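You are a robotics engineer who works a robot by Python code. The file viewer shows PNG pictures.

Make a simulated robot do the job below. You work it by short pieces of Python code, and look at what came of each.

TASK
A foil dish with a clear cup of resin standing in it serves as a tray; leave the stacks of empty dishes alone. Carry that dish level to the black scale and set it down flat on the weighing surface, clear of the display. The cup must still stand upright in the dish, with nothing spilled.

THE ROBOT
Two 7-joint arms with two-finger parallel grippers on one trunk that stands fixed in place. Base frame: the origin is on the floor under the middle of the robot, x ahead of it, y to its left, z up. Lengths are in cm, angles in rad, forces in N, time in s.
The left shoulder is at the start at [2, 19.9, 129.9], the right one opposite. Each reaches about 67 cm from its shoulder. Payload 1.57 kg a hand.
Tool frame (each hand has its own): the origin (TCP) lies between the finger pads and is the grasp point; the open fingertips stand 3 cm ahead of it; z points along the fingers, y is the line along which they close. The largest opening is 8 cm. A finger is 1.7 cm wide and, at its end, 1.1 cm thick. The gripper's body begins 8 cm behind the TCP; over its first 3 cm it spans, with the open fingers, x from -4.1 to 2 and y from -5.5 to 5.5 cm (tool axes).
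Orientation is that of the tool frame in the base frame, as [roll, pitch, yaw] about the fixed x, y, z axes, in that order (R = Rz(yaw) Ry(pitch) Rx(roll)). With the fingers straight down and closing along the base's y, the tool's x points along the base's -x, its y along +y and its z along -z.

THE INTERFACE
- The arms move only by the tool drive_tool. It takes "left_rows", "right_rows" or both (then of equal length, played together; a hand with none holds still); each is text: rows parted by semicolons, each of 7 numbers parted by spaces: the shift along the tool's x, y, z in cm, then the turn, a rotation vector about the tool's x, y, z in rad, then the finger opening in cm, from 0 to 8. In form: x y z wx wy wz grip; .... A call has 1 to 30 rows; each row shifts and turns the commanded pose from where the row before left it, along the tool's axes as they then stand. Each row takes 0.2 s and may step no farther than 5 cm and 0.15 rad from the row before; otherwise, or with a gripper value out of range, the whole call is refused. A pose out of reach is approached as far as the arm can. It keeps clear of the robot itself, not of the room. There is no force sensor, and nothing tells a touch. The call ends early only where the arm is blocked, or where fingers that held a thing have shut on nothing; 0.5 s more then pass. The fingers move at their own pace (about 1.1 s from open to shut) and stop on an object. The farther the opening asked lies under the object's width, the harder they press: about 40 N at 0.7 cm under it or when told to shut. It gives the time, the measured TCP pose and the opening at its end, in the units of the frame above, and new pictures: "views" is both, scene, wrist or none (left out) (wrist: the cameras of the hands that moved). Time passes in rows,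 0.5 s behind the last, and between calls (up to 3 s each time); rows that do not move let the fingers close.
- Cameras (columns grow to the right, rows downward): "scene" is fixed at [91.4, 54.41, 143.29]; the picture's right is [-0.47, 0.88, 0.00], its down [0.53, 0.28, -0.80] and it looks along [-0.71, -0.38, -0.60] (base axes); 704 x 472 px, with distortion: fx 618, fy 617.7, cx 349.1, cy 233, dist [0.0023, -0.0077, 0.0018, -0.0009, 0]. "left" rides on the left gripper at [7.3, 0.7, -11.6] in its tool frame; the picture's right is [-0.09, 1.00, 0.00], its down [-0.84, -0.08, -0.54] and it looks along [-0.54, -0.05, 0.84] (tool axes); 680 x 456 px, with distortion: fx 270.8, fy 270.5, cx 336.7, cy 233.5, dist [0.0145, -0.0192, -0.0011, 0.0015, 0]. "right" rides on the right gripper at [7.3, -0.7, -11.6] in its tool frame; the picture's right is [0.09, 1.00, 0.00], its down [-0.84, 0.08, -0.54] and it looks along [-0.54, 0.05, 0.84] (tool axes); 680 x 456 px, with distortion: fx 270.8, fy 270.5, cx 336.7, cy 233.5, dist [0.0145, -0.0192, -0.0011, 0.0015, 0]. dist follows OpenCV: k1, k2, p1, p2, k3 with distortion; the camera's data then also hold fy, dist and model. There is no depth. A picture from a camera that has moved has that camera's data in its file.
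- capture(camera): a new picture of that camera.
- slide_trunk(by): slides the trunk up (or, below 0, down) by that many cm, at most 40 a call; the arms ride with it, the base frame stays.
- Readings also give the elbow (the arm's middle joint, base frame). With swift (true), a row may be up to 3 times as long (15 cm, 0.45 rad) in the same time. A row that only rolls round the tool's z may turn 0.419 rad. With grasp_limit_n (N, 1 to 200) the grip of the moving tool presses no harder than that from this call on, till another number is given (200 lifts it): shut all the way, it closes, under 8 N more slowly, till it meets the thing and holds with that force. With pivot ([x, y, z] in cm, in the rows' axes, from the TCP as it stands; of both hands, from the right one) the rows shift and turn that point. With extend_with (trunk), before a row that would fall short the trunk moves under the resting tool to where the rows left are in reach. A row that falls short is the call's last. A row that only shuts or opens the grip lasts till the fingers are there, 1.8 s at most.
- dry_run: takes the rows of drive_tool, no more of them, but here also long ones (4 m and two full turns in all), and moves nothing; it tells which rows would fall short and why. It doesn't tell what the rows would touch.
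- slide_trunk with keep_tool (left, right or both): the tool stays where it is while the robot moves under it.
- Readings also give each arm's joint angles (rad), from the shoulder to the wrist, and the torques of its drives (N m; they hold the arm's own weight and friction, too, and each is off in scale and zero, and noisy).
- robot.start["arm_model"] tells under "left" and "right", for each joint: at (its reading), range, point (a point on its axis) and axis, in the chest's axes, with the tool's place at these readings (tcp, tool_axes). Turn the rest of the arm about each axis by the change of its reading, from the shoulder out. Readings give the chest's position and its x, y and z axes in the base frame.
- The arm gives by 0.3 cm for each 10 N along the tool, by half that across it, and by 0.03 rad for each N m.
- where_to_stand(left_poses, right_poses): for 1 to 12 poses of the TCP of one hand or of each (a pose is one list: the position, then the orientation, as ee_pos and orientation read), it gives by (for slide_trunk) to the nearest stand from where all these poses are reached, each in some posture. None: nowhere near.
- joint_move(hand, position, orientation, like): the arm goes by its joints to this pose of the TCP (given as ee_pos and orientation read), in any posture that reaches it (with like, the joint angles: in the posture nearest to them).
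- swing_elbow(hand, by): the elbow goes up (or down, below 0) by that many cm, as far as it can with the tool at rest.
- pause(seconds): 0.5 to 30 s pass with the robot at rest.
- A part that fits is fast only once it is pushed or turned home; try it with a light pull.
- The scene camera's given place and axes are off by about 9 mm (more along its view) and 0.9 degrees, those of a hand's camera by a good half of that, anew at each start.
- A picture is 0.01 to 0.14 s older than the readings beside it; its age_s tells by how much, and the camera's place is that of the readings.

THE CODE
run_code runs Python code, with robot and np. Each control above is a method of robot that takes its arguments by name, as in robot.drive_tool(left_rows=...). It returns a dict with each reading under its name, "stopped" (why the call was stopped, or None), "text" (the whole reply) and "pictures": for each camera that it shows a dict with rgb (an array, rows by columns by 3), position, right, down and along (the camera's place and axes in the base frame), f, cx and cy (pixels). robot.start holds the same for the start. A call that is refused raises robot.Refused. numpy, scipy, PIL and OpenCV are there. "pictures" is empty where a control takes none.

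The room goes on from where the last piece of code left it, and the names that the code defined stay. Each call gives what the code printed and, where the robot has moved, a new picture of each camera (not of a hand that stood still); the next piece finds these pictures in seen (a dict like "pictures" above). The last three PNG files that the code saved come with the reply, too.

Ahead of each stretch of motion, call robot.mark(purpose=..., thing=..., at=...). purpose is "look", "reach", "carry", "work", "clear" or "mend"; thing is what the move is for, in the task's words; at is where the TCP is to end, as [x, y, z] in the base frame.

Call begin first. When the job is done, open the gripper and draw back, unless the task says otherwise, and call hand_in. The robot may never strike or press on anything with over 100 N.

Request:
begin()

```text
The code runs in /workdir/runs/start0.
t: 0.0
left_ee_pos: [23.8, 36.52, 111.51]
left_orientation: [-3.141, 0.001, 3.14]
left_finger_gap: 8.01
left_joint angles: [-0.456, 1.452, 0.642, 2.096, 1.571, -1.784, 0.463]
left_joint torques: [3.83, 6.2, 4.09, 0.82, 0.06, 0.01, 0.05]
left_elbow: [3.33, 43.55, 127.82]
right_ee_pos: [29.2, 4.75, 114.35]
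right_orientation: [3.14, 0.0, -3.141]
right_finger_gap: 7.99
right_joint angles: [1.47, -0.058, -1.222, 1.513, -1.7, 1.916, -1.611]
right_joint torques: [7.74, 0.13, 3.14, 0.69, -0.06, 0.03, -0.03]
right_elbow: [25.6, -15.92, 128.1]
trunk travel left (down, up): [-67.4, 56.6]
chest position: [0.06, -0.1, 129.82]
chest axes: [[1.0, 0.0, 0.0], [0.0, 1.0, 0.0], [0.0, 0.0, 1.0]]
at 0 s; pictures: scene, right, left
```

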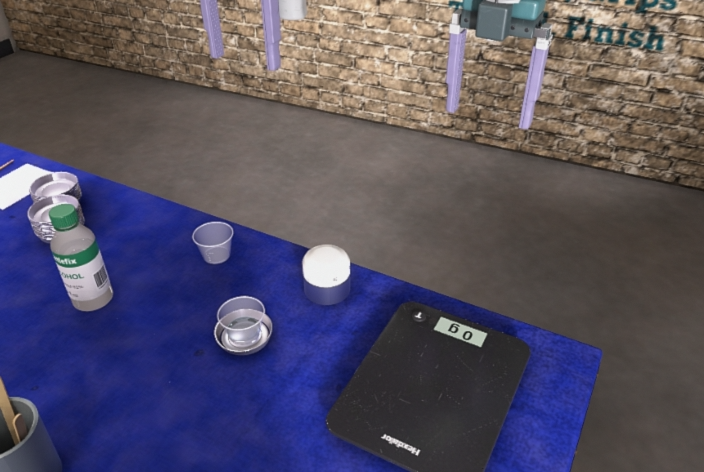

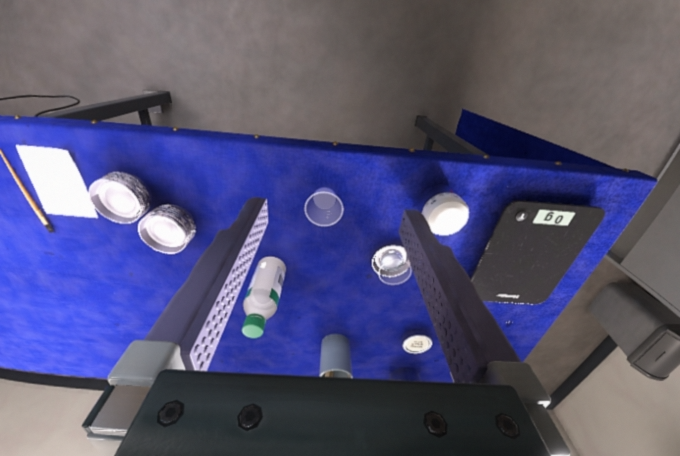

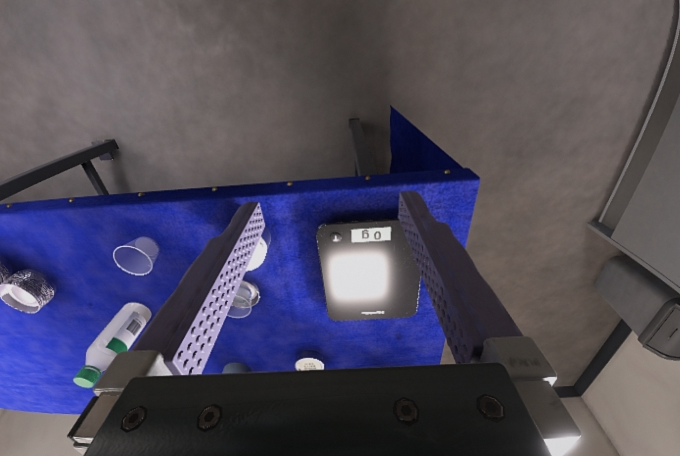

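```python
from PIL import Image
import cv2
st=robot.start
print(st.keys())
P=st['pictures']
for k,v in P.items():
    print(k,{a:b for a,b in v.items() if a!='rgb'})
print(st['arm_model'])
def crop(pic,box,s,name):
    im=Image.fromarray(pic['rgb']).crop(box)
    im=im.resize((im.width*s,im.height*s),Image.BICUBIC); im.save(name)
crop(P['scene'],(190,270,300,370),9,'a.png')
crop(P['right'],(350,220,440,300),10,'b.png')
crop(P['left'],(200,250,290,330),10,'c.png')
```

```text
dict_keys(['stopped', 'text', 't', 'left_ee_pos', 'left_orientation', 'left_finger_gap', 'left_joint angles', 'left_joint torques', 'left_elbow', 'right_ee_pos', 'right_orientation', 'right_finger_gap', 'right_joint angles', 'right_joint torques', 'right_elbow', 'trunk travel left (down, up)', 'chest position', 'chest axes', 'pictures', 'arm_model'])
scene {'position': array([ 91.4 ,  54.41, 143.29]), 'right': array([-0.4698,  0.8828,  0.    ]), 'down': array([ 0.5308,  0.2825, -0.799 ]), 'along': array([-0.7054, -0.3754, -0.6013]), 'f': 618.0, 'cx': 349.1, 'cy': 233.0, 'fy': 617.7, 'dist': array([ 0.0023, -0.0077,  0.0018, -0.0009,  0.    ]), 'model': 'radial', 'age_s': 0.042}
right {'position': array([ 21.93,   4.09, 126.21]), 'right': array([-9.330e-02,  9.957e-01, -3.000e-04]), 'down': array([0.8359, 0.0784, 0.5432]), 'along': array([ 0.5409,  0.0505, -0.8395]), 'f': 270.8, 'cx': 336.7, 'cy': 233.5, 'fy': 270.5, 'dist': array([ 0.0145, -0.0192, -0.0011,  0.0015,  0.    ]), 'model': 'radial', 'age_s': 0.05}
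left {'position': array([ 16.46,  37.24, 122.91]), 'right': array([ 9.250e-02,  9.958e-01, -2.000e-04]), 'down': array([ 0.837 , -0.0776,  0.5416]), 'along': array([ 0.5394, -0.0502, -0.8405]), 'f': 270.8, 'cx': 336.7, 'cy': 233.5, 'fy': 270.5, 'dist': array([ 0.0145, -0.0192, -0.0011,  0.0015,  0.    ]), 'model': 'radial', 'age_s': 0.052}
{'left': {'at': [-0.45553, 1.45211, 0.64315, 2.09631, 1.57045, -1.78373, 0.46216], 'range': [[-1.15192, 2.96706], [-0.40143, 2.56563], [-2.56563, 2.56563], [0.03491, 2.51327], [-2.86234, 2.86234], [-2.00713, 2.00713], [-3.00197, 3.00197]], 'point': [[2.0, 13.78, 0.0], [2.0, 19.89, 0.0], [1.63, 27.02, -0.76], [3.32, 43.83, -2.07], [10.67, 43.09, -0.57], [23.8, 36.53, 2.6], [23.8, 36.53, -2.9]], 'axis': [[0.0, -1.0, 0.0], [0.898, 0.0, -0.44], [0.0521, -0.993, 0.1064], [0.1889, -0.0948, -0.9774], [-0.8745, 0.4366, -0.2113], [-0.4467, -0.8947, 0.0001], [0.0, 0.0001, 1.0]], 'slides': [False, False, False, False, False, False, False], 'tcp': [23.8, 36.53, -18.4], 'tool_axes': [[-1.0, 0.0009, 0.0], [0.0009, 1.0, -0.0001], [0.0, -0.0001, -1.0]]}, 'right': {'at': [1.46939, -0.05777, -1.22243, 1.51285, -1.6996, 1.91637, -1.61094], 'range': [[-1.15192, 2.96706], [-0.40143, 2.56563], [-2.56563, 2.56563], [0.03491, 2.51327], [-2.86234, 2.86234], [-2.00713, 2.00713], [-3.00197, 3.00197]], 'point': [[2.0, -13.78, 0.0], [2.0, -19.89, 0.0], [9.13, -19.48, -0.73], [25.71, -16.05, -1.51], [28.58, -9.4, 0.56], [29.15, 4.71, 5.65], [29.15, 4.71, 0.15]], 'axis': [[0.0, -1.0, 0.0], [-0.1013, 0.0, -0.9949], [0.9932, 0.0578, -0.1011], [0.1148, -0.3408, 0.9331], [0.0381, 0.9401, 0.3387], [-0.9992, 0.0405, 0.0001], [-0.0001, 0.0, -1.0]], 'slides': [False, False, False, False, False, False, False], 'tcp': [29.15, 4.71, -15.35], 'tool_axes': [[-1.0, 0.0003, 0.0001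], [0.0003, 1.0, 0.0], [-0.0001, 0.0, -1.0]]}}
at 0 s; pictures: a.png, b.png, c.png
```

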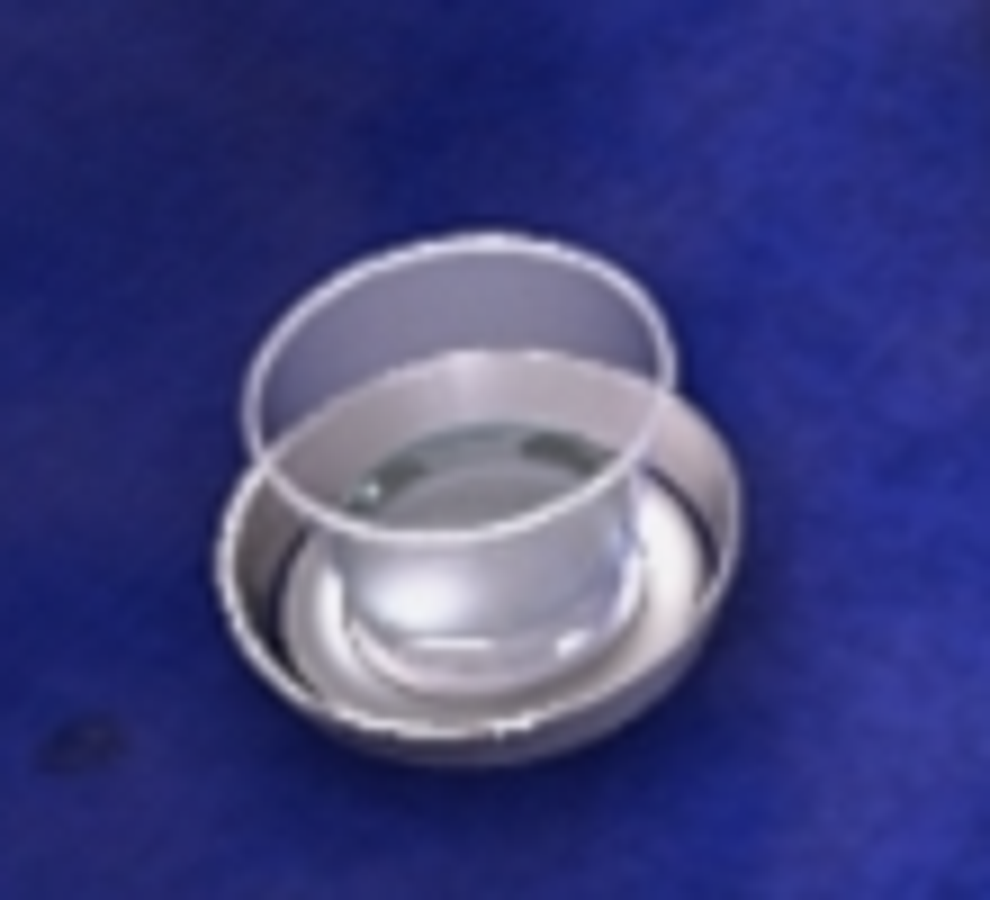

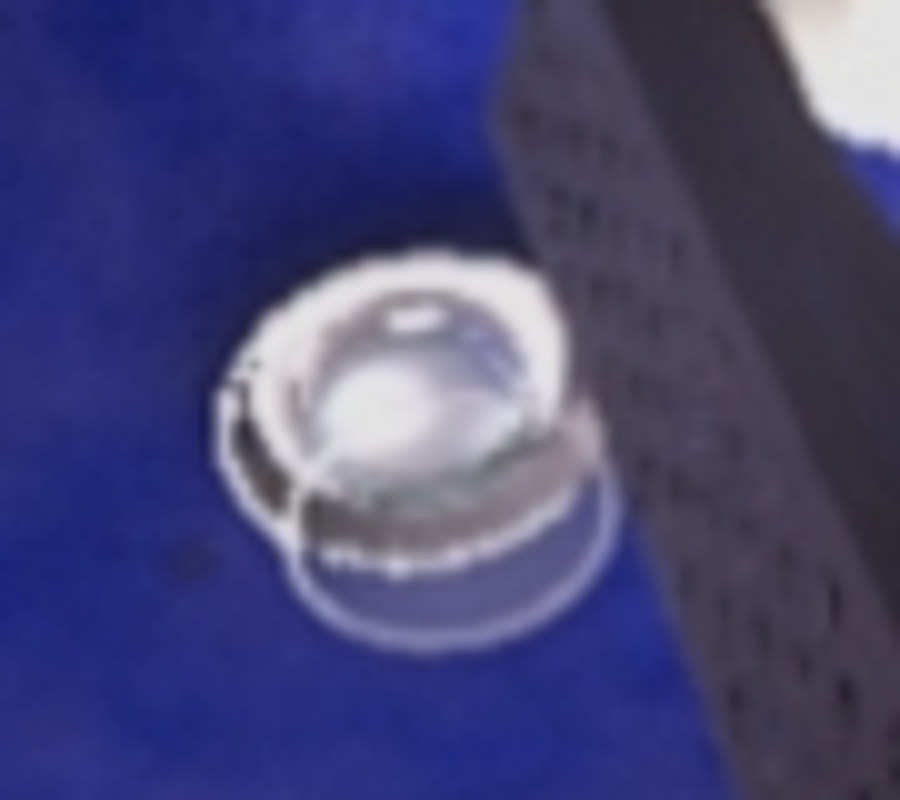

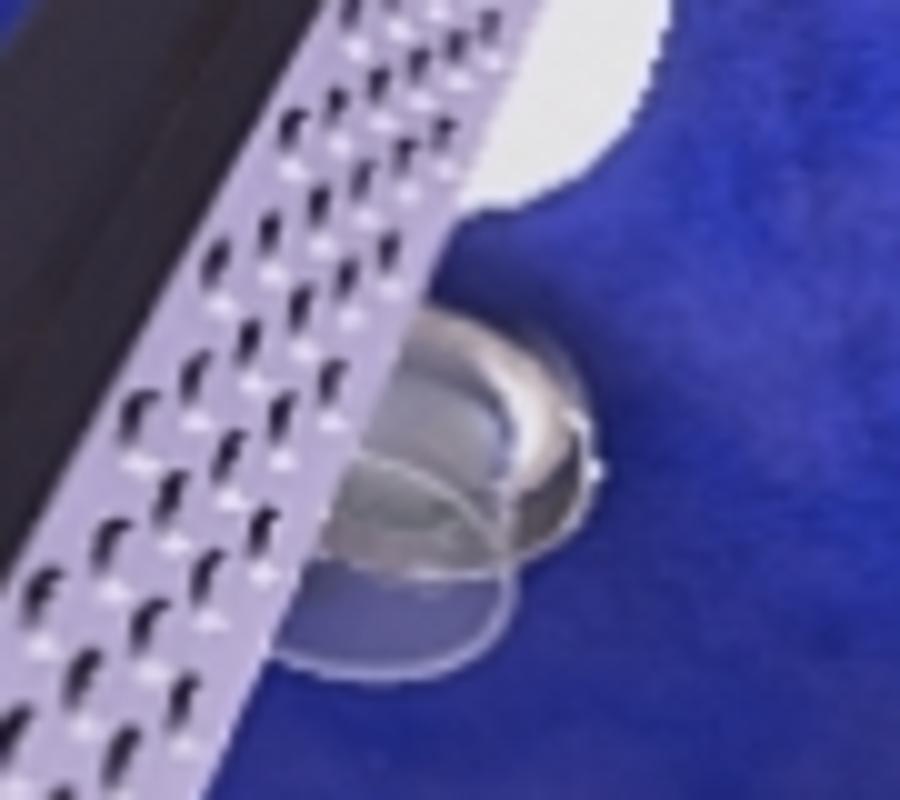

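```python
def K(p): return np.array([[p['f'],0,p['cx']],[0,p['fy'],p['cy']],[0,0,1]])
def Rm(p): 
    R=np.array([p['right'],p['down'],p['along']],float)
    u,s,vt=np.linalg.svd(R); return u@vt
def ray(p,uv):
    x=cv2.undistortPoints(np.array([[uv]],float),K(p),np.array(p['dist'],float))[0,0]
    d=Rm(p).T@np.array([x[0],x[1],1]); return np.array(p['position'],float),d/np.linalg.norm(d)
def proj(p,X):
    X=np.atleast_2d(np.array(X,float)); c=(X-np.array(p['position']))@Rm(p).T
    return cv2.projectPoints(c,np.zeros(3),np.zeros(3),K(p),np.array(p['dist'],float))[0][:,0]
def tri(obs):
    A=np.zeros((3,3));b=np.zeros(3)
    for p,uv in obs:
        o,d=ray(p,uv);M=np.eye(3)-np.outer(d,d);A+=M;b+=M@o
    X=np.linalg.solve(A,b)
    return X,[np.round(proj(p,X)[0]-uv,1) for p,uv in obs]
def onz(p,uv,z):
    o,d=ray(p,uv);return o+d*(z-o[2])/d[2]
crop(P['scene'],(310,285,550,472),5,'a.png')
crop(P['right'],(460,190,620,320),7,'b.png')
crop(P['left'],(300,205,440,335),7,'c.png')
```

```text
at 0 s; pictures: a.png, b.png, c.png
```

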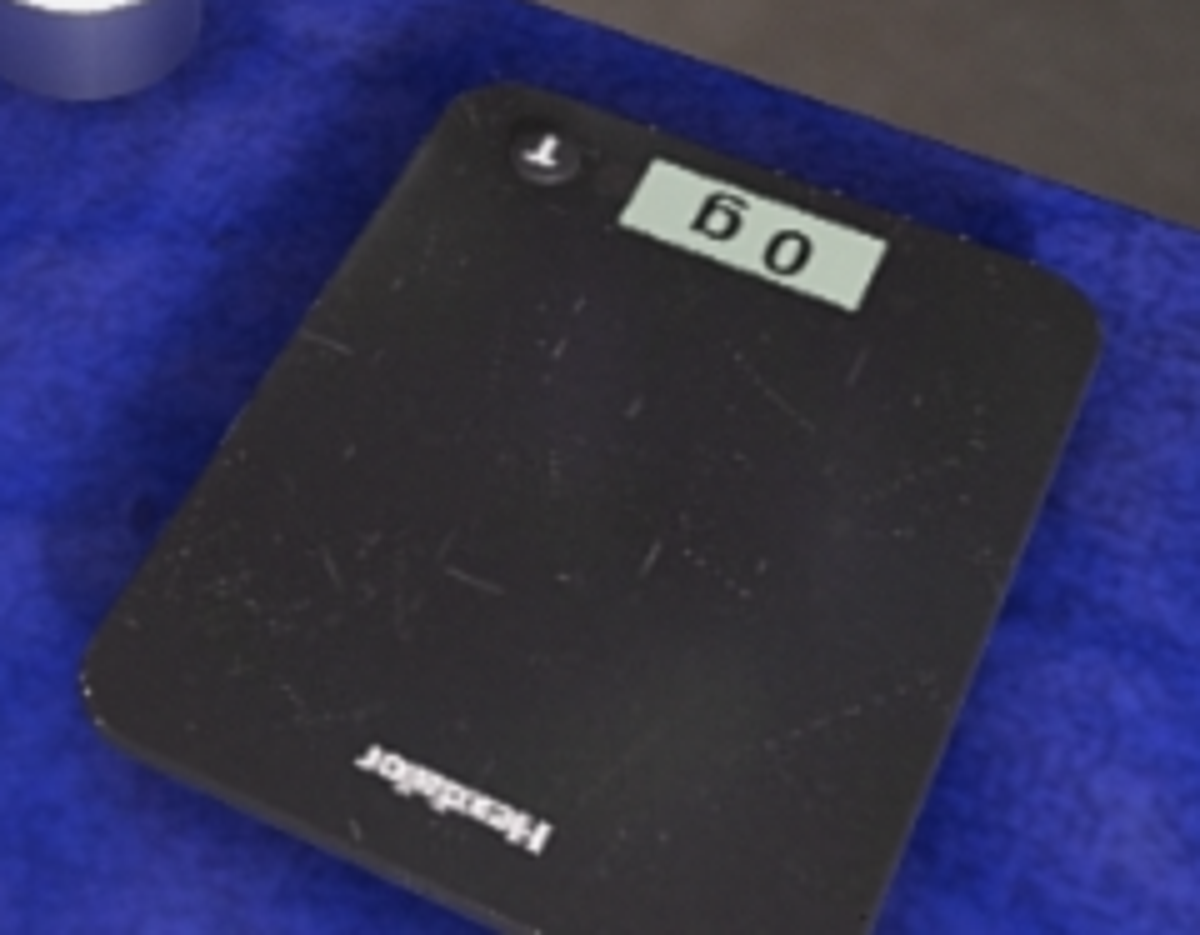

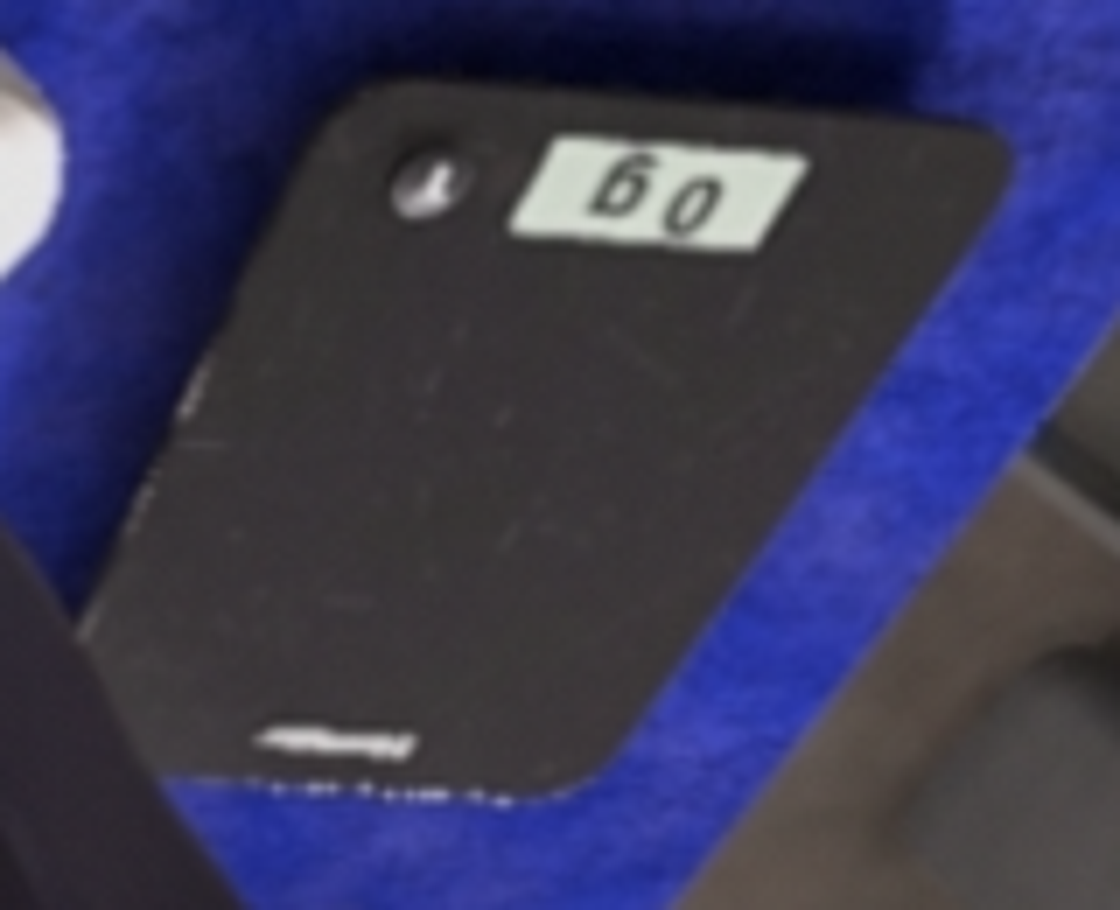

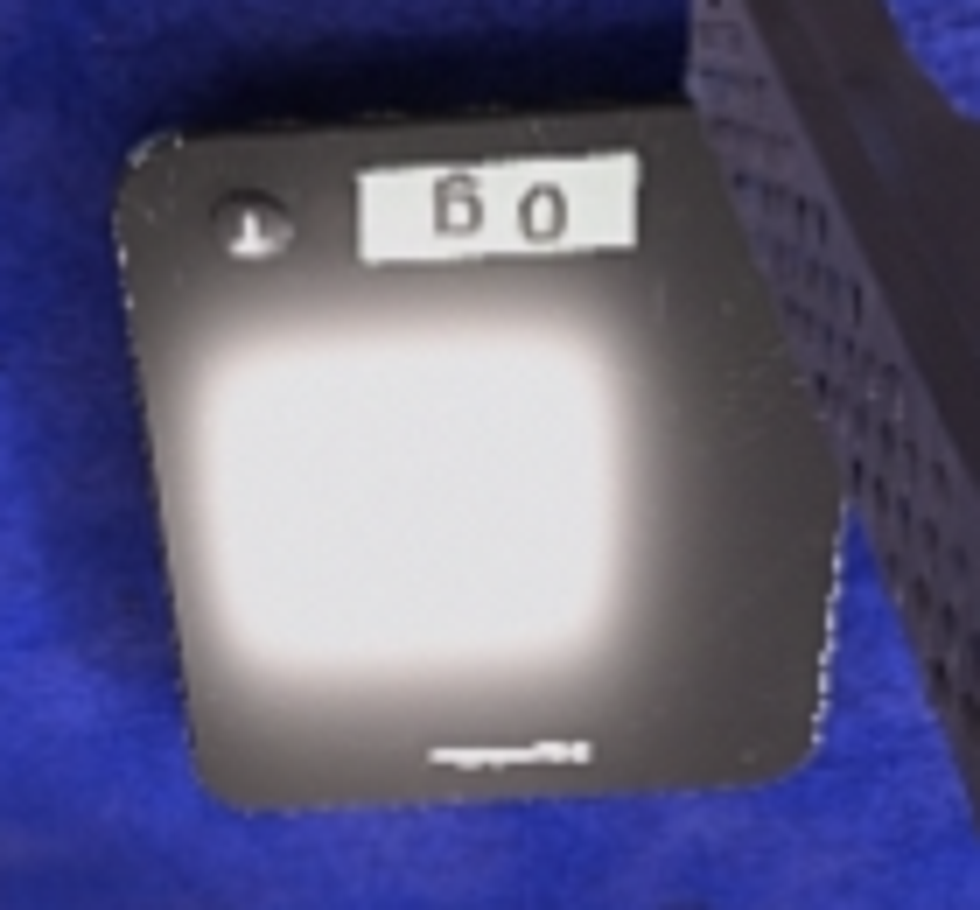

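```python
def cv(box,s): return lambda x,y: np.array([box[0]+x/s-0.5,box[1]+y/s-0.5])
S=cv((310,285),5);Rr=cv((460,190),7);L=cv((300,205),7)
S2=cv((190,270),9);R2=cv((350,220),10);L2=cv((200,250),10)
pts={
'd1':dict(scene=S(654,158),right=Rr(555,134),left=L(357,172)),
'd2':dict(scene=S(888,241),right=Rr(810,157),left=L(638,152)),
'd3':dict(scene=S(856,312),right=Rr(755,252),left=L(636,245)),
'd4':dict(scene=S(617,223),right=Rr(507,233),left=L(362,264)),
'T':dict(scene=S(545,152),right=Rr(437,184),left=L(248,232)),
'logo':dict(scene=S(455,797),right=Rr(338,742),left=L(512,753)),
'cuprim':dict(scene=S2(460,388),right=R2(452,530),left=L2(352,565)),
'spot':dict(scene=S2(82,742),right=R2(190,562)),
}
for n,o in pts.items():
    X,e=tri([(P[k],uv) for k,uv in o.items()]);print(n,X.round(2),e)
    if len(o)==3:
        print('    wrists',tri([(P[k],o[k]) for k in('left','right')])[0].round(2))
for k in P:
    Image.fromarray(P[k]['rgb']).resize((P[k]['rgb'].shape[1]*2,P[k]['rgb'].shape[0]*2),Image.BICUBIC).save(k+'.png')
```

```text
d1 [38.01 37.68 88.74] [array([-8.2,  1.6]), array([ 5.8, -3.1]), array([2.5, 1.1])]
    wrists [38.53 37.37 88.16]
d2 [38.08 43.69 88.74] [array([-8.6,  2.1]), array([ 5.7, -2.8]), array([3.1, 1.1])]
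    wrists [38.55 43.41 88.19]
d3 [40.54 43.72 88.71] [array([-8.7,  1.8]), array([ 4.9, -2.9]), array([3.2, 1.3])]
    wrists [40.96 43.4  88.28]
d4 [40.47 37.68 88.77] [array([-8.3,  1.2]), array([ 5. , -3.3]), array([2.8, 1.5])]
    wrists [40.93 37.33 88.32]
T [39.24 35.28 89.02] [array([-8.,  1.]), array([ 5. , -3.6]), array([2.8, 1.6])]
    wrists [39.69 34.9  88.59]
logo [56.6  40.71 88.69] [array([-9.3, -0.2]), array([ 2.6, -2.3]), array([2.8, 1.1])]
    wrists [56.88 40.29 88.59]
cuprim [50.42 16.98 91.11] [array([-6.3, -1.6]), array([ 2.7, -4.8]), array([1.9, 2.5])]
    wrists [50.83 16.57 90.96]
spot [55.39 13.92 87.32] [array([-6.5, -0.8]), array([ 3.5, -2. ])]
at 0 s; pictures: scene.png, right.png, left.png
```

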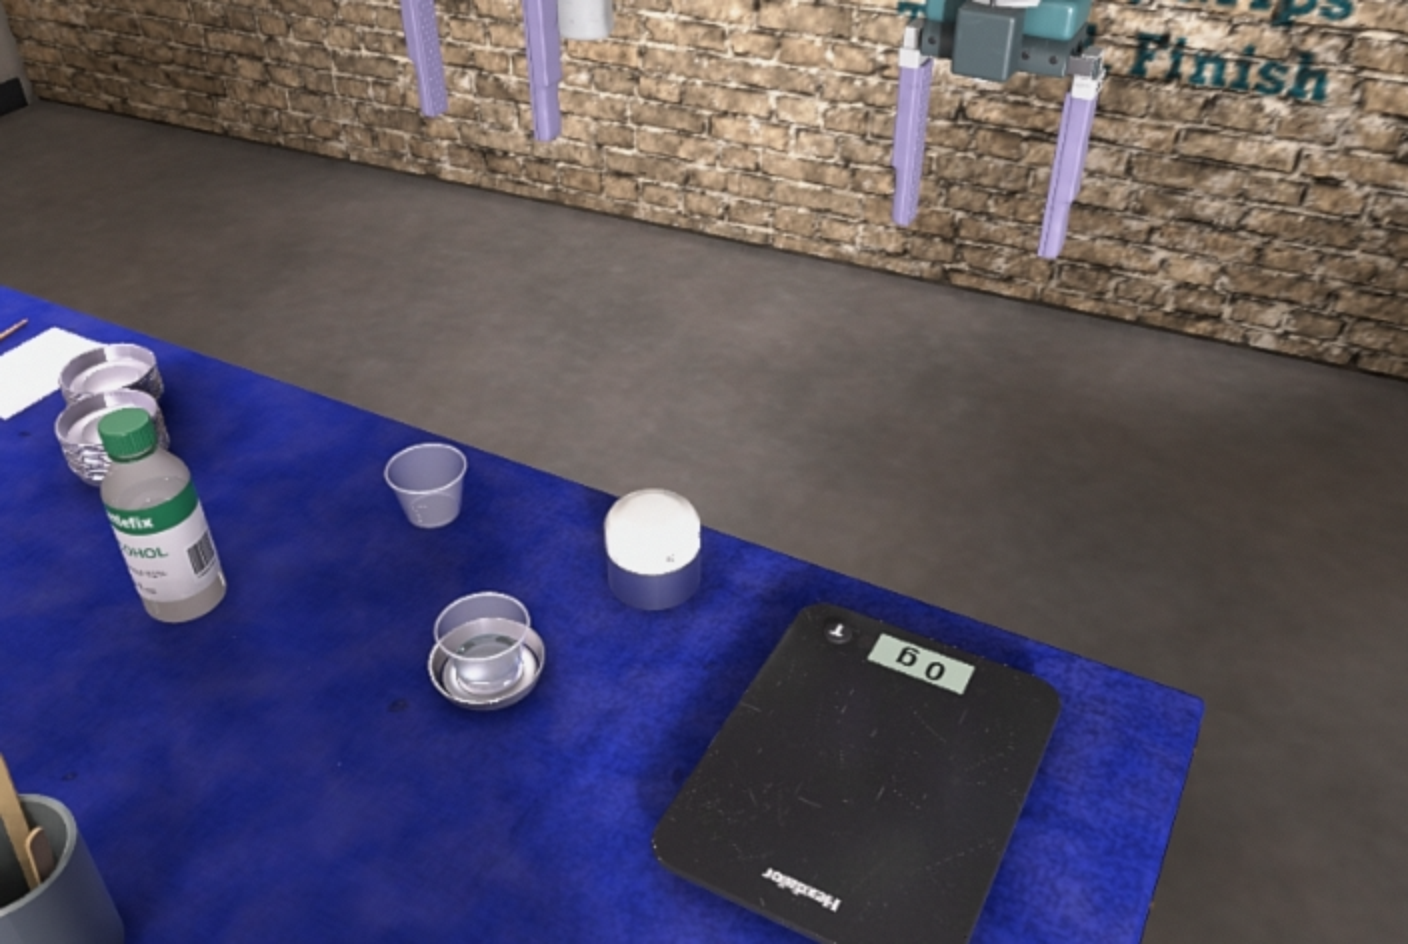

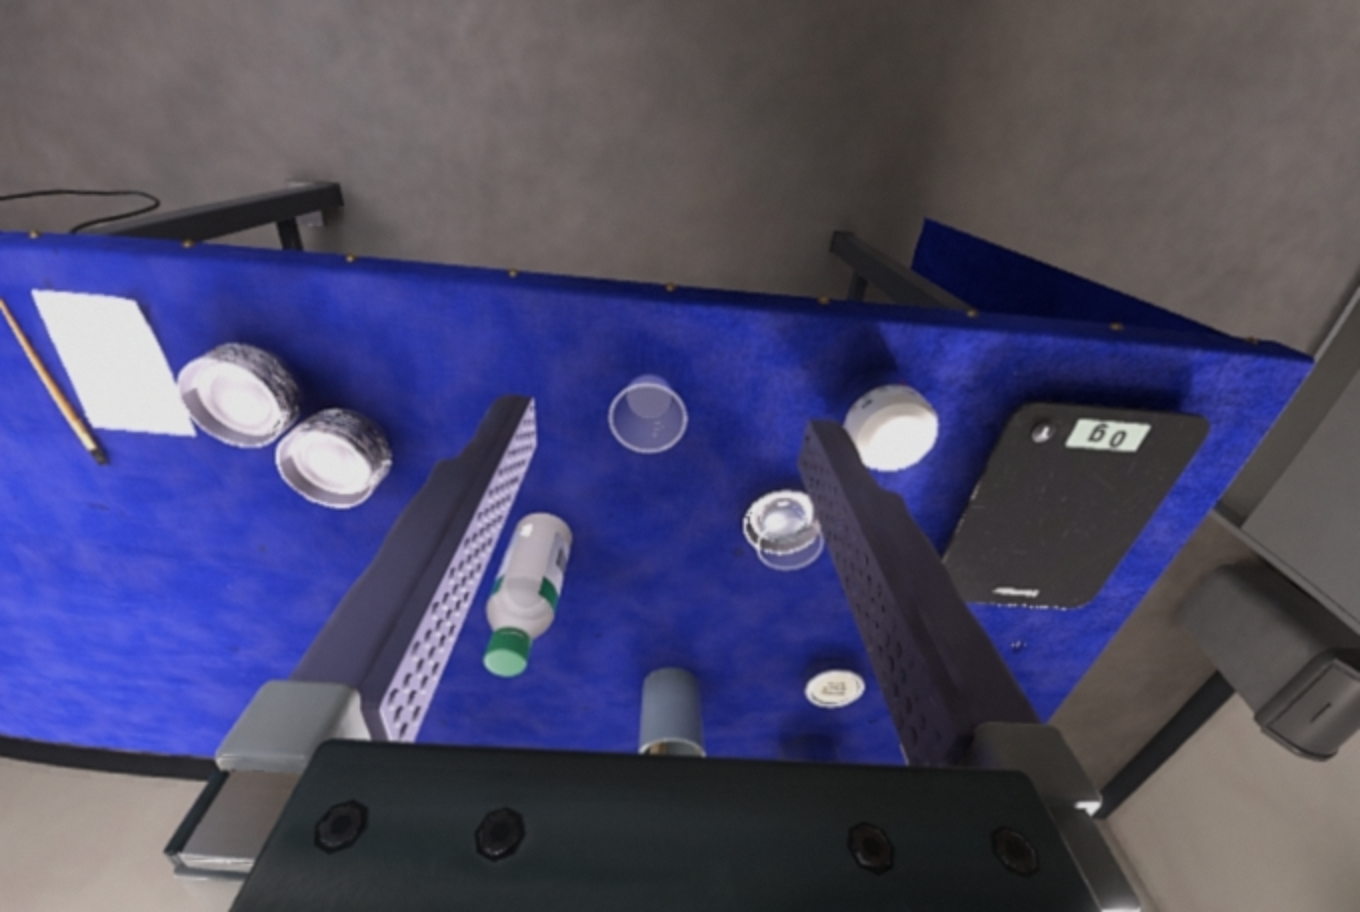

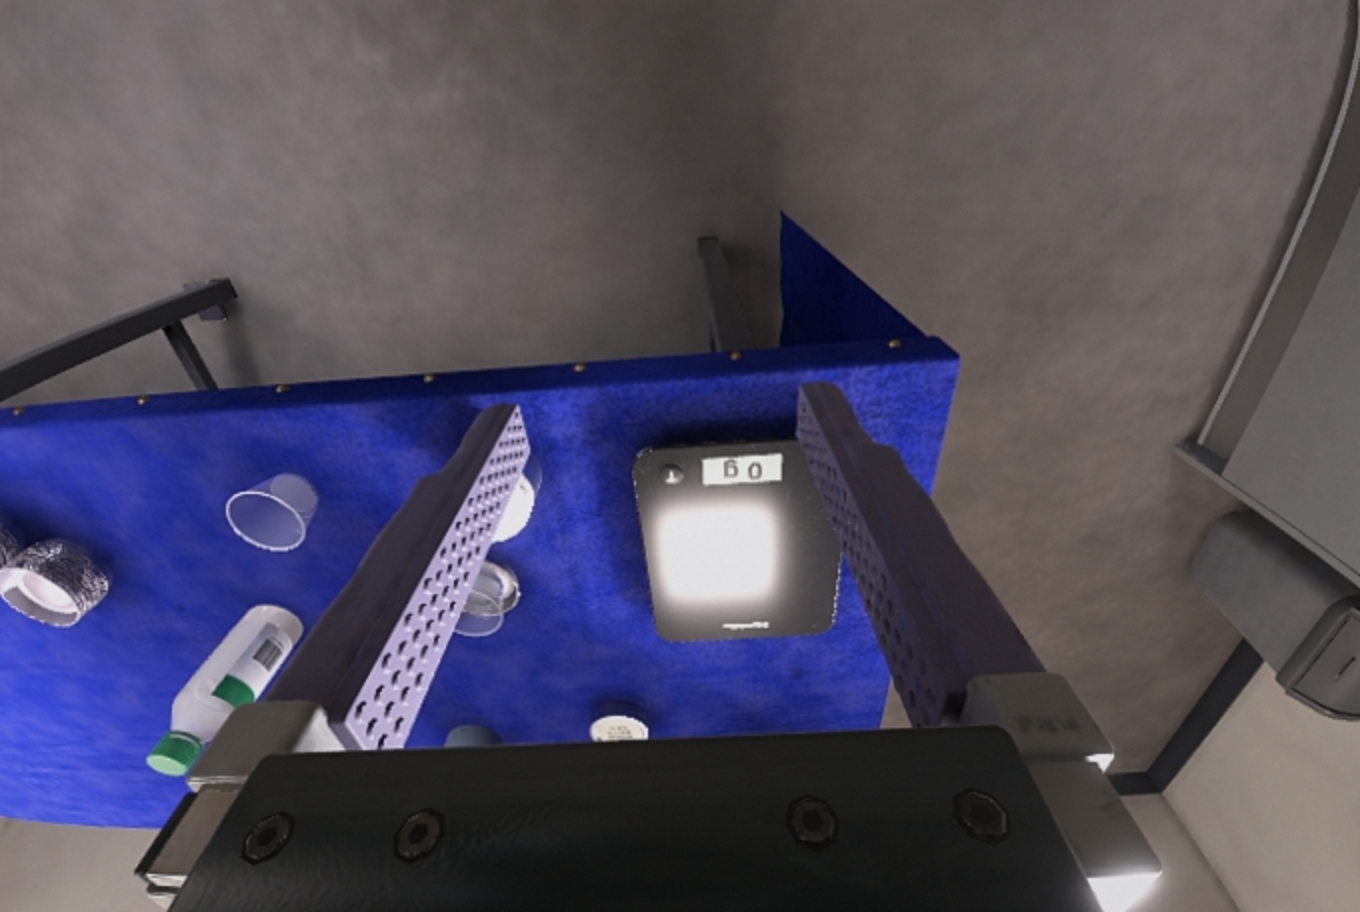

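```python
def mosaic(items,s,name,cols=4):
    ims=[]
    for p,c,h in items:
        im=Image.fromarray(p['rgb']).crop((c[0]-h,c[1]-h,c[0]+h,c[1]+h)).resize((2*h*s,2*h*s),Image.BICUBIC);ims.append(im)
    w=ims[0].width;rows=(len(ims)+cols-1)//cols
    M=Image.new('RGB',(w*min(cols,len(ims)),w*rows))
    for i,im in enumerate(ims):M.paste(im,((i%cols)*w,(i//cols)*w))
    M.save(name)
mosaic([(P['scene'],c,15) for c in[(216,52),(273,64),(452,106),(525,122)]],12,'a.png')
mosaic([(P['right'],c,25) for c in[(258,215),(412,225)]],12,'b.png')
mosaic([(P['left'],c,25) for c in[(250,220),(412,210)]],12,'c.png')
```

```text
at 0 s; pictures: a.png, b.png, c.png
```

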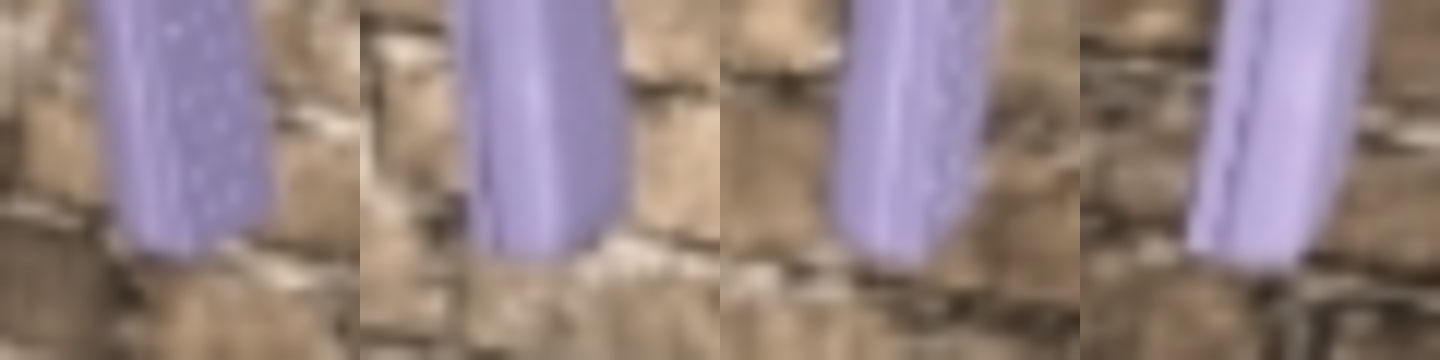

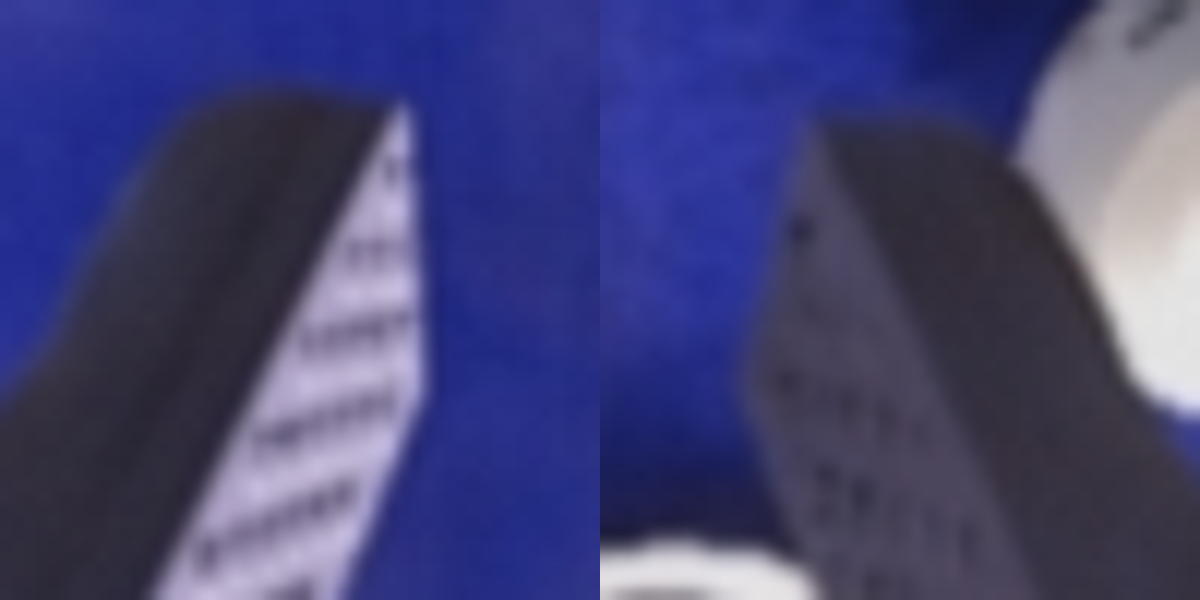

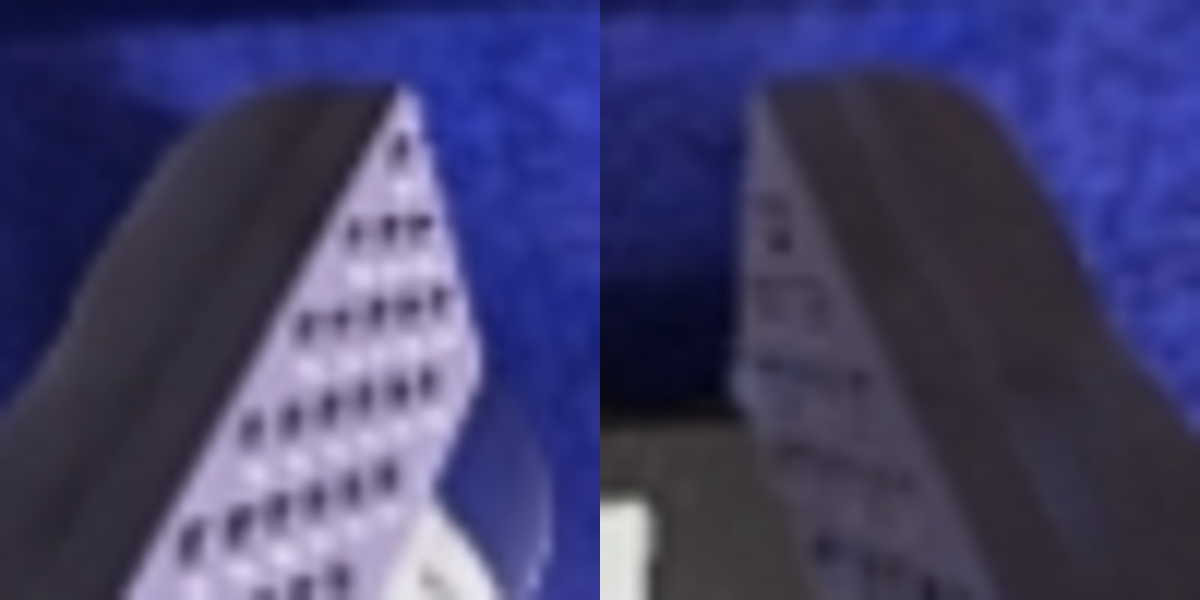

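```python
from scipy.spatial.transform import Rotation as Ro
from scipy.optimize import least_squares
def pose(r,h): return np.array(r[h+'_ee_pos'],float),Ro.from_euler('xyz',r[h+'_orientation']).as_matrix()
def mz(c,h,s,i): return lambda x,y: np.array([c[0]-h+(x-i*2*h*s)/s-0.5,c[1]-h+y/s-0.5])
known=[]
pl,Rl=pose(st,'left');pr,Rr_=pose(st,'right')
def tl(v):return pl+Rl@np.array(v)
def tr(v):return pr+Rr_@np.array(v)
a=mz((258,215),25,12,0);b=mz((412,225),25,12,1)
known+=[('right',tr([.85,-4,3]),a(405,95)),('right',tr([-.85,-4,3]),a(430,390)),('right',tr([.85,4,3]),b(808,115)),('right',tr([-.85,4,3]),b(742,385))]
a=mz((250,220),25,12,0);b=mz((412,210),25,12,1)
known+=[('left',tl([.85,-4,3]),a(408,82)),('left',tl([-.85,-4,3]),a(484,365)),('left',tl([.85,4,3]),b(755,82)),('left',tl([-.85,4,3]),b(730,385))]
known+=[('scene',tr([-.85,-4,3]),mz((216,52),15,12,0)(195,265)),('scene',tr([.85,-4,3]),mz((216,52),15,12,0)(278,215)),
('scene',tr([-.85,4,3]),mz((273,64),15,12,1)(472,255)),('scene',tl([-.85,-4,3]),mz((452,106),15,12,2)(925,268)),('scene',tl([-.85,4,3]),mz((525,122),15,12,3)(1188,252))]
for k,X,uv in known: print(k,(proj(P[k],X)[0]-uv).round(1))
H=lambda x,y:np.array([x/2-.5,y/2-.5])
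pts['cup2']=dict(scene=H(426,468),right=H(648,418),left=H(266,520))
pts['cap']=dict(scene=H(124,423),right=H(505,660),left=H(168,758))
pts['corner']=dict(scene=H(1205,700),right=H(1313,358),left=H(960,356))
for i,(r_,l_) in enumerate([((1253,341),(895,344)),((1117,327),(736,356)),((973,314),(579,367)),((824,301),(429,378)),((671,287),(282,388)),((513,273),(142,400)),((350,259),(17,411))]):
    pts['nail%d'%i]=dict(right=H(*r_),left=H(*l_))
def adj(p,d):
    q=dict(p);R=Rm(p)
    q['position']=np.array(p['position'])+R.T@d[:3]
    R2=Ro.from_rotvec(d[3:]).as_matrix()@R
    q['right'],q['down'],q['along']=R2;return q
for n,o in pts.items():
    X,e=tri([(P[k],uv) for k,uv in o.items()]);print(n,X.round(2),e)
```

```text
right [  3.2 -14.9]
right [  2.3 -13.6]
right [  0.8 -14.8]
right [  0.1 -12.6]
left [ 8.1 -2.1]
left [ 8.1 -0.8]
left [ 5.3 -3.8]
left [ 6.1 -2.9]
scene [-6.4  8.7]
scene [-5.4  8.6]
scene [-6.8  8.7]
scene [-7.   8.2]
scene [-8.4  8.2]
d1 [38.01 37.68 88.74] [array([-8.2,  1.6]), array([ 5.8, -3.1]), array([2.5, 1.1])]
d2 [38.08 43.69 88.74] [array([-8.6,  2.1]), array([ 5.7, -2.8]), array([3.1, 1.1])]
d3 [40.54 43.72 88.71] [array([-8.7,  1.8]), array([ 4.9, -2.9]), array([3.2, 1.3])]
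d4 [40.47 37.68 88.77] [array([-8.3,  1.2]), array([ 5. , -3.3]), array([2.8, 1.5])]
T [39.24 35.28 89.02] [array([-8.,  1.]), array([ 5. , -3.6]), array([2.8, 1.6])]
logo [56.6  40.71 88.69] [array([-9.3, -0.2]), array([ 2.6, -2.3]), array([2.8, 1.1])]
cuprim [50.42 16.98 91.11] [array([-6.3, -1.6]), array([ 2.7, -4.8]), array([1.9, 2.5])]
spot [55.39 13.92 87.32] [array([-6.5, -0.8]), array([ 3.5, -2. ])]
cup2 [39.39  4.3  91.07] [array([-4.3, -0.7]), array([ 3.4, -6.1]), array([0.9, 3.7])]
cap [ 53.92  -4.72 101.19] [array([-1.9, -2.5]), array([ 0.7, -7. ]), array([1.7, 4.8])]
corner [32.36 56.43 86.45] [array([-9.9,  4.3]), array([ 7.3, -1.3]), array([ 3.7, -0.5])]
nail0 [32.46 52.46 83.57] [array([ 0.1, -1.5]), array([0.3, 1.6])]
nail1 [32.44 40.57 83.43] [array([ 0.1, -2.2]), array([0.5, 2.2])]
nail2 [32.27 28.49 83.69] [array([ 0.2, -3.3]), array([0.9, 3.2])]
nail3 [32.23 16.64 83.66] [array([ 0.1, -4.1]), array([1.4, 3.8])]
nail4 [32.13  4.73 83.65] [array([-0.2, -5.1]), array([2. , 4.5])]
nail5 [32.11 -7.23 83.7 ] [array([-0.8, -5.8]), array([2.6, 4.8])]
nail6 [ 32.12 -19.35  83.56] [array([-1.6, -7. ]), array([3.2, 5.4])]
at 0 s; pictures: none, as the robot has not moved
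```

```python
cams=['scene','right','left']
views={k:(k,P[k]) for k in cams}
def BA(pts,known,extra=None):
    names=list(pts)
    X0=np.array([tri([(views[k][1],uv) for k,uv in pts[n].items()])[0] for n in names])
    def res(x):
        D={c:x[6*i:6*i+6] for i,c in enumerate(cams)}
        Q={v:adj(p,D[c]) for v,(c,p) in views.items()}
        X=dict(zip(names,x[18:].reshape(-1,3)));r=[]
        for n in names:
            w=1/0.4 if n[0]=='d' else 1/0.9
            for k,uv in pts[n].items(): r+=list((proj(Q[k],X[n])[0]-uv)*w)
        for k,Xk,uv in known: r+=list((proj(Q[k],Xk)[0]-uv)/(0.9 if views[k][0]=='scene' else 1.5))
        for c in cams:
            s=1 if c=='scene' else .6
            r+=list(D[c][:3]/(np.array([.6,.6,1.0])*s))+list(D[c][3:]/(0.011*s))
        zs=[X[n][2] for n in['d1','d2','d3','d4','logo']]
        r+=list((np.array(zs)-np.mean(zs))/0.04)
        zs=[X[n][2] for n in names if n.startswith('nail')]
        r+=list((np.array(zs)-np.mean(zs))/0.05)
        if extra: r+=extra(X,Q)
        return np.array(r)
    s=least_squares(res,np.r_[np.zeros(18),X0.ravel()],loss='soft_l1',x_scale='jac')
    x=s.x;D={c:x[6*i:6*i+6] for i,c in enumerate(cams)}
    Q={v:adj(p,D[c]) for v,(c,p) in views.items()}
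    X=dict(zip(names,x[18:].reshape(-1,3)))
    for c in cams:print(c,D[c].round(3))
    for n in names:print(n,X[n].round(2),[(proj(Q[k],X[n])[0]-uv).round(1).tolist() for k,uv in pts[n].items()])
    print([(k,(proj(Q[k],Xk)[0]-uv).round(1).tolist()) for k,Xk,uv in known])
    return D,Q,X
D,Q,X=BA(pts,known)
```

```text
scene [-0.259  0.117  0.302  0.011  0.008 -0.001]
right [-0.042 -0.731  0.125 -0.007 -0.008 -0.008]
left [ 0.294 -0.166  0.161  0.001 -0.008  0.014]
d1 [38.12 37.88 87.91] [[-0.1, 0.0], [0.4, 0.4], [-0.2, -0.2]]
d2 [38.1  43.92 87.93] [[0.0, 0.1], [-0.0, -0.1], [-0.1, -0.0]]
d3 [40.59 43.98 87.92] [[0.1, -0.1], [-0.2, -0.2], [0.1, 0.3]]
d4 [40.6  37.92 87.92] [[-0.1, -0.0], [-0.0, -0.1], [0.1, 0.1]]
T [39.4  35.49 88.14] [[-0.0, -0.1], [-0.1, -0.1], [0.2, 0.0]]
logo [56.85 41.07 87.92] [[0.3, 0.0], [-0.1, 0.1], [-0.4, 0.1]]
cuprim [50.98 17.12 90.12] [[-0.2, -0.0], [0.1, -0.2], [0.1, 0.0]]
spot [55.65 13.76 85.99] [[-0.1, -0.0], [0.1, -0.1]]
cup2 [39.9   4.11 89.88] [[0.0, -0.0], [-0.0, 0.2], [-0.0, -0.2]]
cap [ 54.82  -4.92 100.2 ] [[0.2, 0.0], [-0.4, -0.2], [0.2, 0.5]]
corner [32.18 56.64 85.76] [[-0.8, 0.4], [0.8, 0.5], [0.0, -0.6]]
nail0 [31.91 52.89 83.43] [[-0.5, -0.1], [0.4, -0.1]]
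nail1 [31.93 40.94 83.42] [[0.3, 0.2], [-0.2, -0.0]]
nail2 [31.91 28.93 83.42] [[-0.0, -0.1], [0.0, 0.0]]
nail3 [31.93 17.07 83.42] [[0.2, 0.1], [-0.2, 0.1]]
nail4 [31.9   5.18 83.42] [[0.2, -0.0], [-0.2, 0.1]]
nail5 [31.95 -6.75 83.42] [[-0.1, 0.1], [0.0, -0.2]]
nail6 [ 31.99 -18.66  83.42] [[-0.1, -0.1], [0.2, -0.0]]
[('right', [0.9, -0.2]), ('right', [0.1, 0.6]), ('right', [-0.6, -1.2]), ('right', [-1.1, 0.4]), ('left', [0.6, -0.9]), ('left', [0.7, 0.7]), ('left', [-0.8, -0.5]), ('left', [-0.1, 0.5]), ('scene', [-0.3, 0.3]), ('scene', [0.7, 0.1]), ('scene', [-0.5, 0.1]), ('scene', [0.7, -0.4]), ('scene', [-0.1, -0.6])]
at 0 s; pictures: none, as the robot has not moved
```

```python
def circ(c,r,n=360):
    t=np.linspace(0,2*np.pi,n);return np.c_[c[0]+r*np.cos(t),c[1]+r*np.sin(t),np.full(n,c[2])]
def fitc(obs,x0,z=None):
    def res(x):
        r=[]
        for p,uvs in obs:
            for uv in uvs:
                Y=onz(p,uv,x[2] if z is None else z);r.append(np.hypot(*(Y[:2]-x[:2]))-x[3])
        return r
    s=least_squares(res,x0);return s.x.round(2),np.round(s.fun,2)
dS=[S2(*u) for u in[(222,560),(240,635),(290,690),(350,720),(430,733),(530,725),(620,685),(700,615),(737,530),(725,455),(680,395),(600,362),(520,352),(440,358),(330,405),(245,490)]]
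dR=[R2(*u) for u in[(222,420),(240,490),(335,555),(400,568),(480,555),(560,510),(245,350),(330,275),(430,255),(510,265)]]
dL=[L2(*u) for u in[(595,470),(575,530),(520,565),(440,578),(360,567),(575,415)]]
print('dish',fitc([(Q['scene'],dS),(Q['right'],dR),(Q['left'],dL)],[51,17,87.5,3.5]))
cS=[S2(*u) for u in[(250,420),(275,480),(340,525),(420,540),(520,527),(610,475),(668,380),(645,300),(570,252),(490,238),(390,255),(300,315)]]
cR=[R2(*u) for u in[(290,530),(310,595),(370,640),(440,650),(520,630),(590,570),(612,500),(310,465)]]
cL=[L2(*u) for u in[(280,660),(380,677),(470,655),(512,590),(490,525),(430,478),(370,457)]]
print('cup',fitc([(Q['scene'],cS),(Q['right'],cR),(Q['left'],cL)],[51,17,90,3]))
for n,uv in dict(a=S(480,70),b=S(1125,290),c=S(60,705),d=S(875,930)).items(): print(n,onz(Q['scene'],uv,87.92).round(2))
for uv in [L(105,135),L(205,815),L(815,780)]: print(onz(Q['left'],uv,87.92).round(2))
print('white top',tri([(Q['scene'],H(653,520)),(Q['right'],H(893,437))]))
print('white base front',onz(Q['scene'],H(655,610),85.9))
print('pot',onz(Q['right'],H(670,670),85.9),'lid',onz(Q['right'],H(835,688),86.5))
def overlay(p,box,s,curves,name):
    im=np.array(Image.fromarray(p['rgb']).crop(box).resize(((box[2]-box[0])*s,(box[3]-box[1])*s),Image.BICUBIC))
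    for C,col in curves:
        u=(proj(p,C)+.5-np.array(box[:2]))*s
        cv2.polylines(im,[u.round().astype(np.int32)],False,col,1,cv2.LINE_AA)
    Image.fromarray(im).save(name)
crop(P['scene'],(10,150,130,270),8,'b.png')
crop(P['scene'],(285,230,370,315),8,'c.png')
```

```text
dish (array([50.9 , 17.04, 87.2 ,  3.56]), array([-0.06, -0.06, -0.02,  0.01,  0.02,  0.06, -0.02, -0.06, -0.06,
       -0.04,  0.04, -0.02, -0.03,  0.01, -0.06, -0.08, -0.  , -0.04,
       -0.11,  0.  ,  0.02,  0.02,  0.06,  0.16,  0.06,  0.04, -0.01,
        0.12,  0.11,  0.08,  0.05, -0.18]))
cup (array([50.96, 17.07, 90.14,  2.8 ]), array([-0.08, -0.05,  0.  ,  0.03,  0.07,  0.01,  0.02,  0.03,  0.02,
        0.03, -0.  , -0.14, -0.04, -0.06,  0.  ,  0.01, -0.02, -0.11,
       -0.06,  0.12,  0.17,  0.05,  0.02, -0.03,  0.  ,  0.  , -0.02]))
a [37.28 32.79 87.92]
b [36.94 49.36 87.92]
c [58.75 32.9  87.92]
d [55.68 49.48 87.92]
[36.82 32.59 87.92]
[58.72 32.7  87.92]
[58.5  49.3  87.92]
white top (array([39.02524991, 21.99261912, 91.46238391]), [array([-0.9,  0.2]), array([ 0.8, -0.3])])
white base front [41.1881443  23.35491719 85.9       ]
pot [73.92110353  8.72742038 85.9       ] lid [74.84425037 28.01889707 86.5       ]
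at 0 s; pictures: b.png, c.png
```

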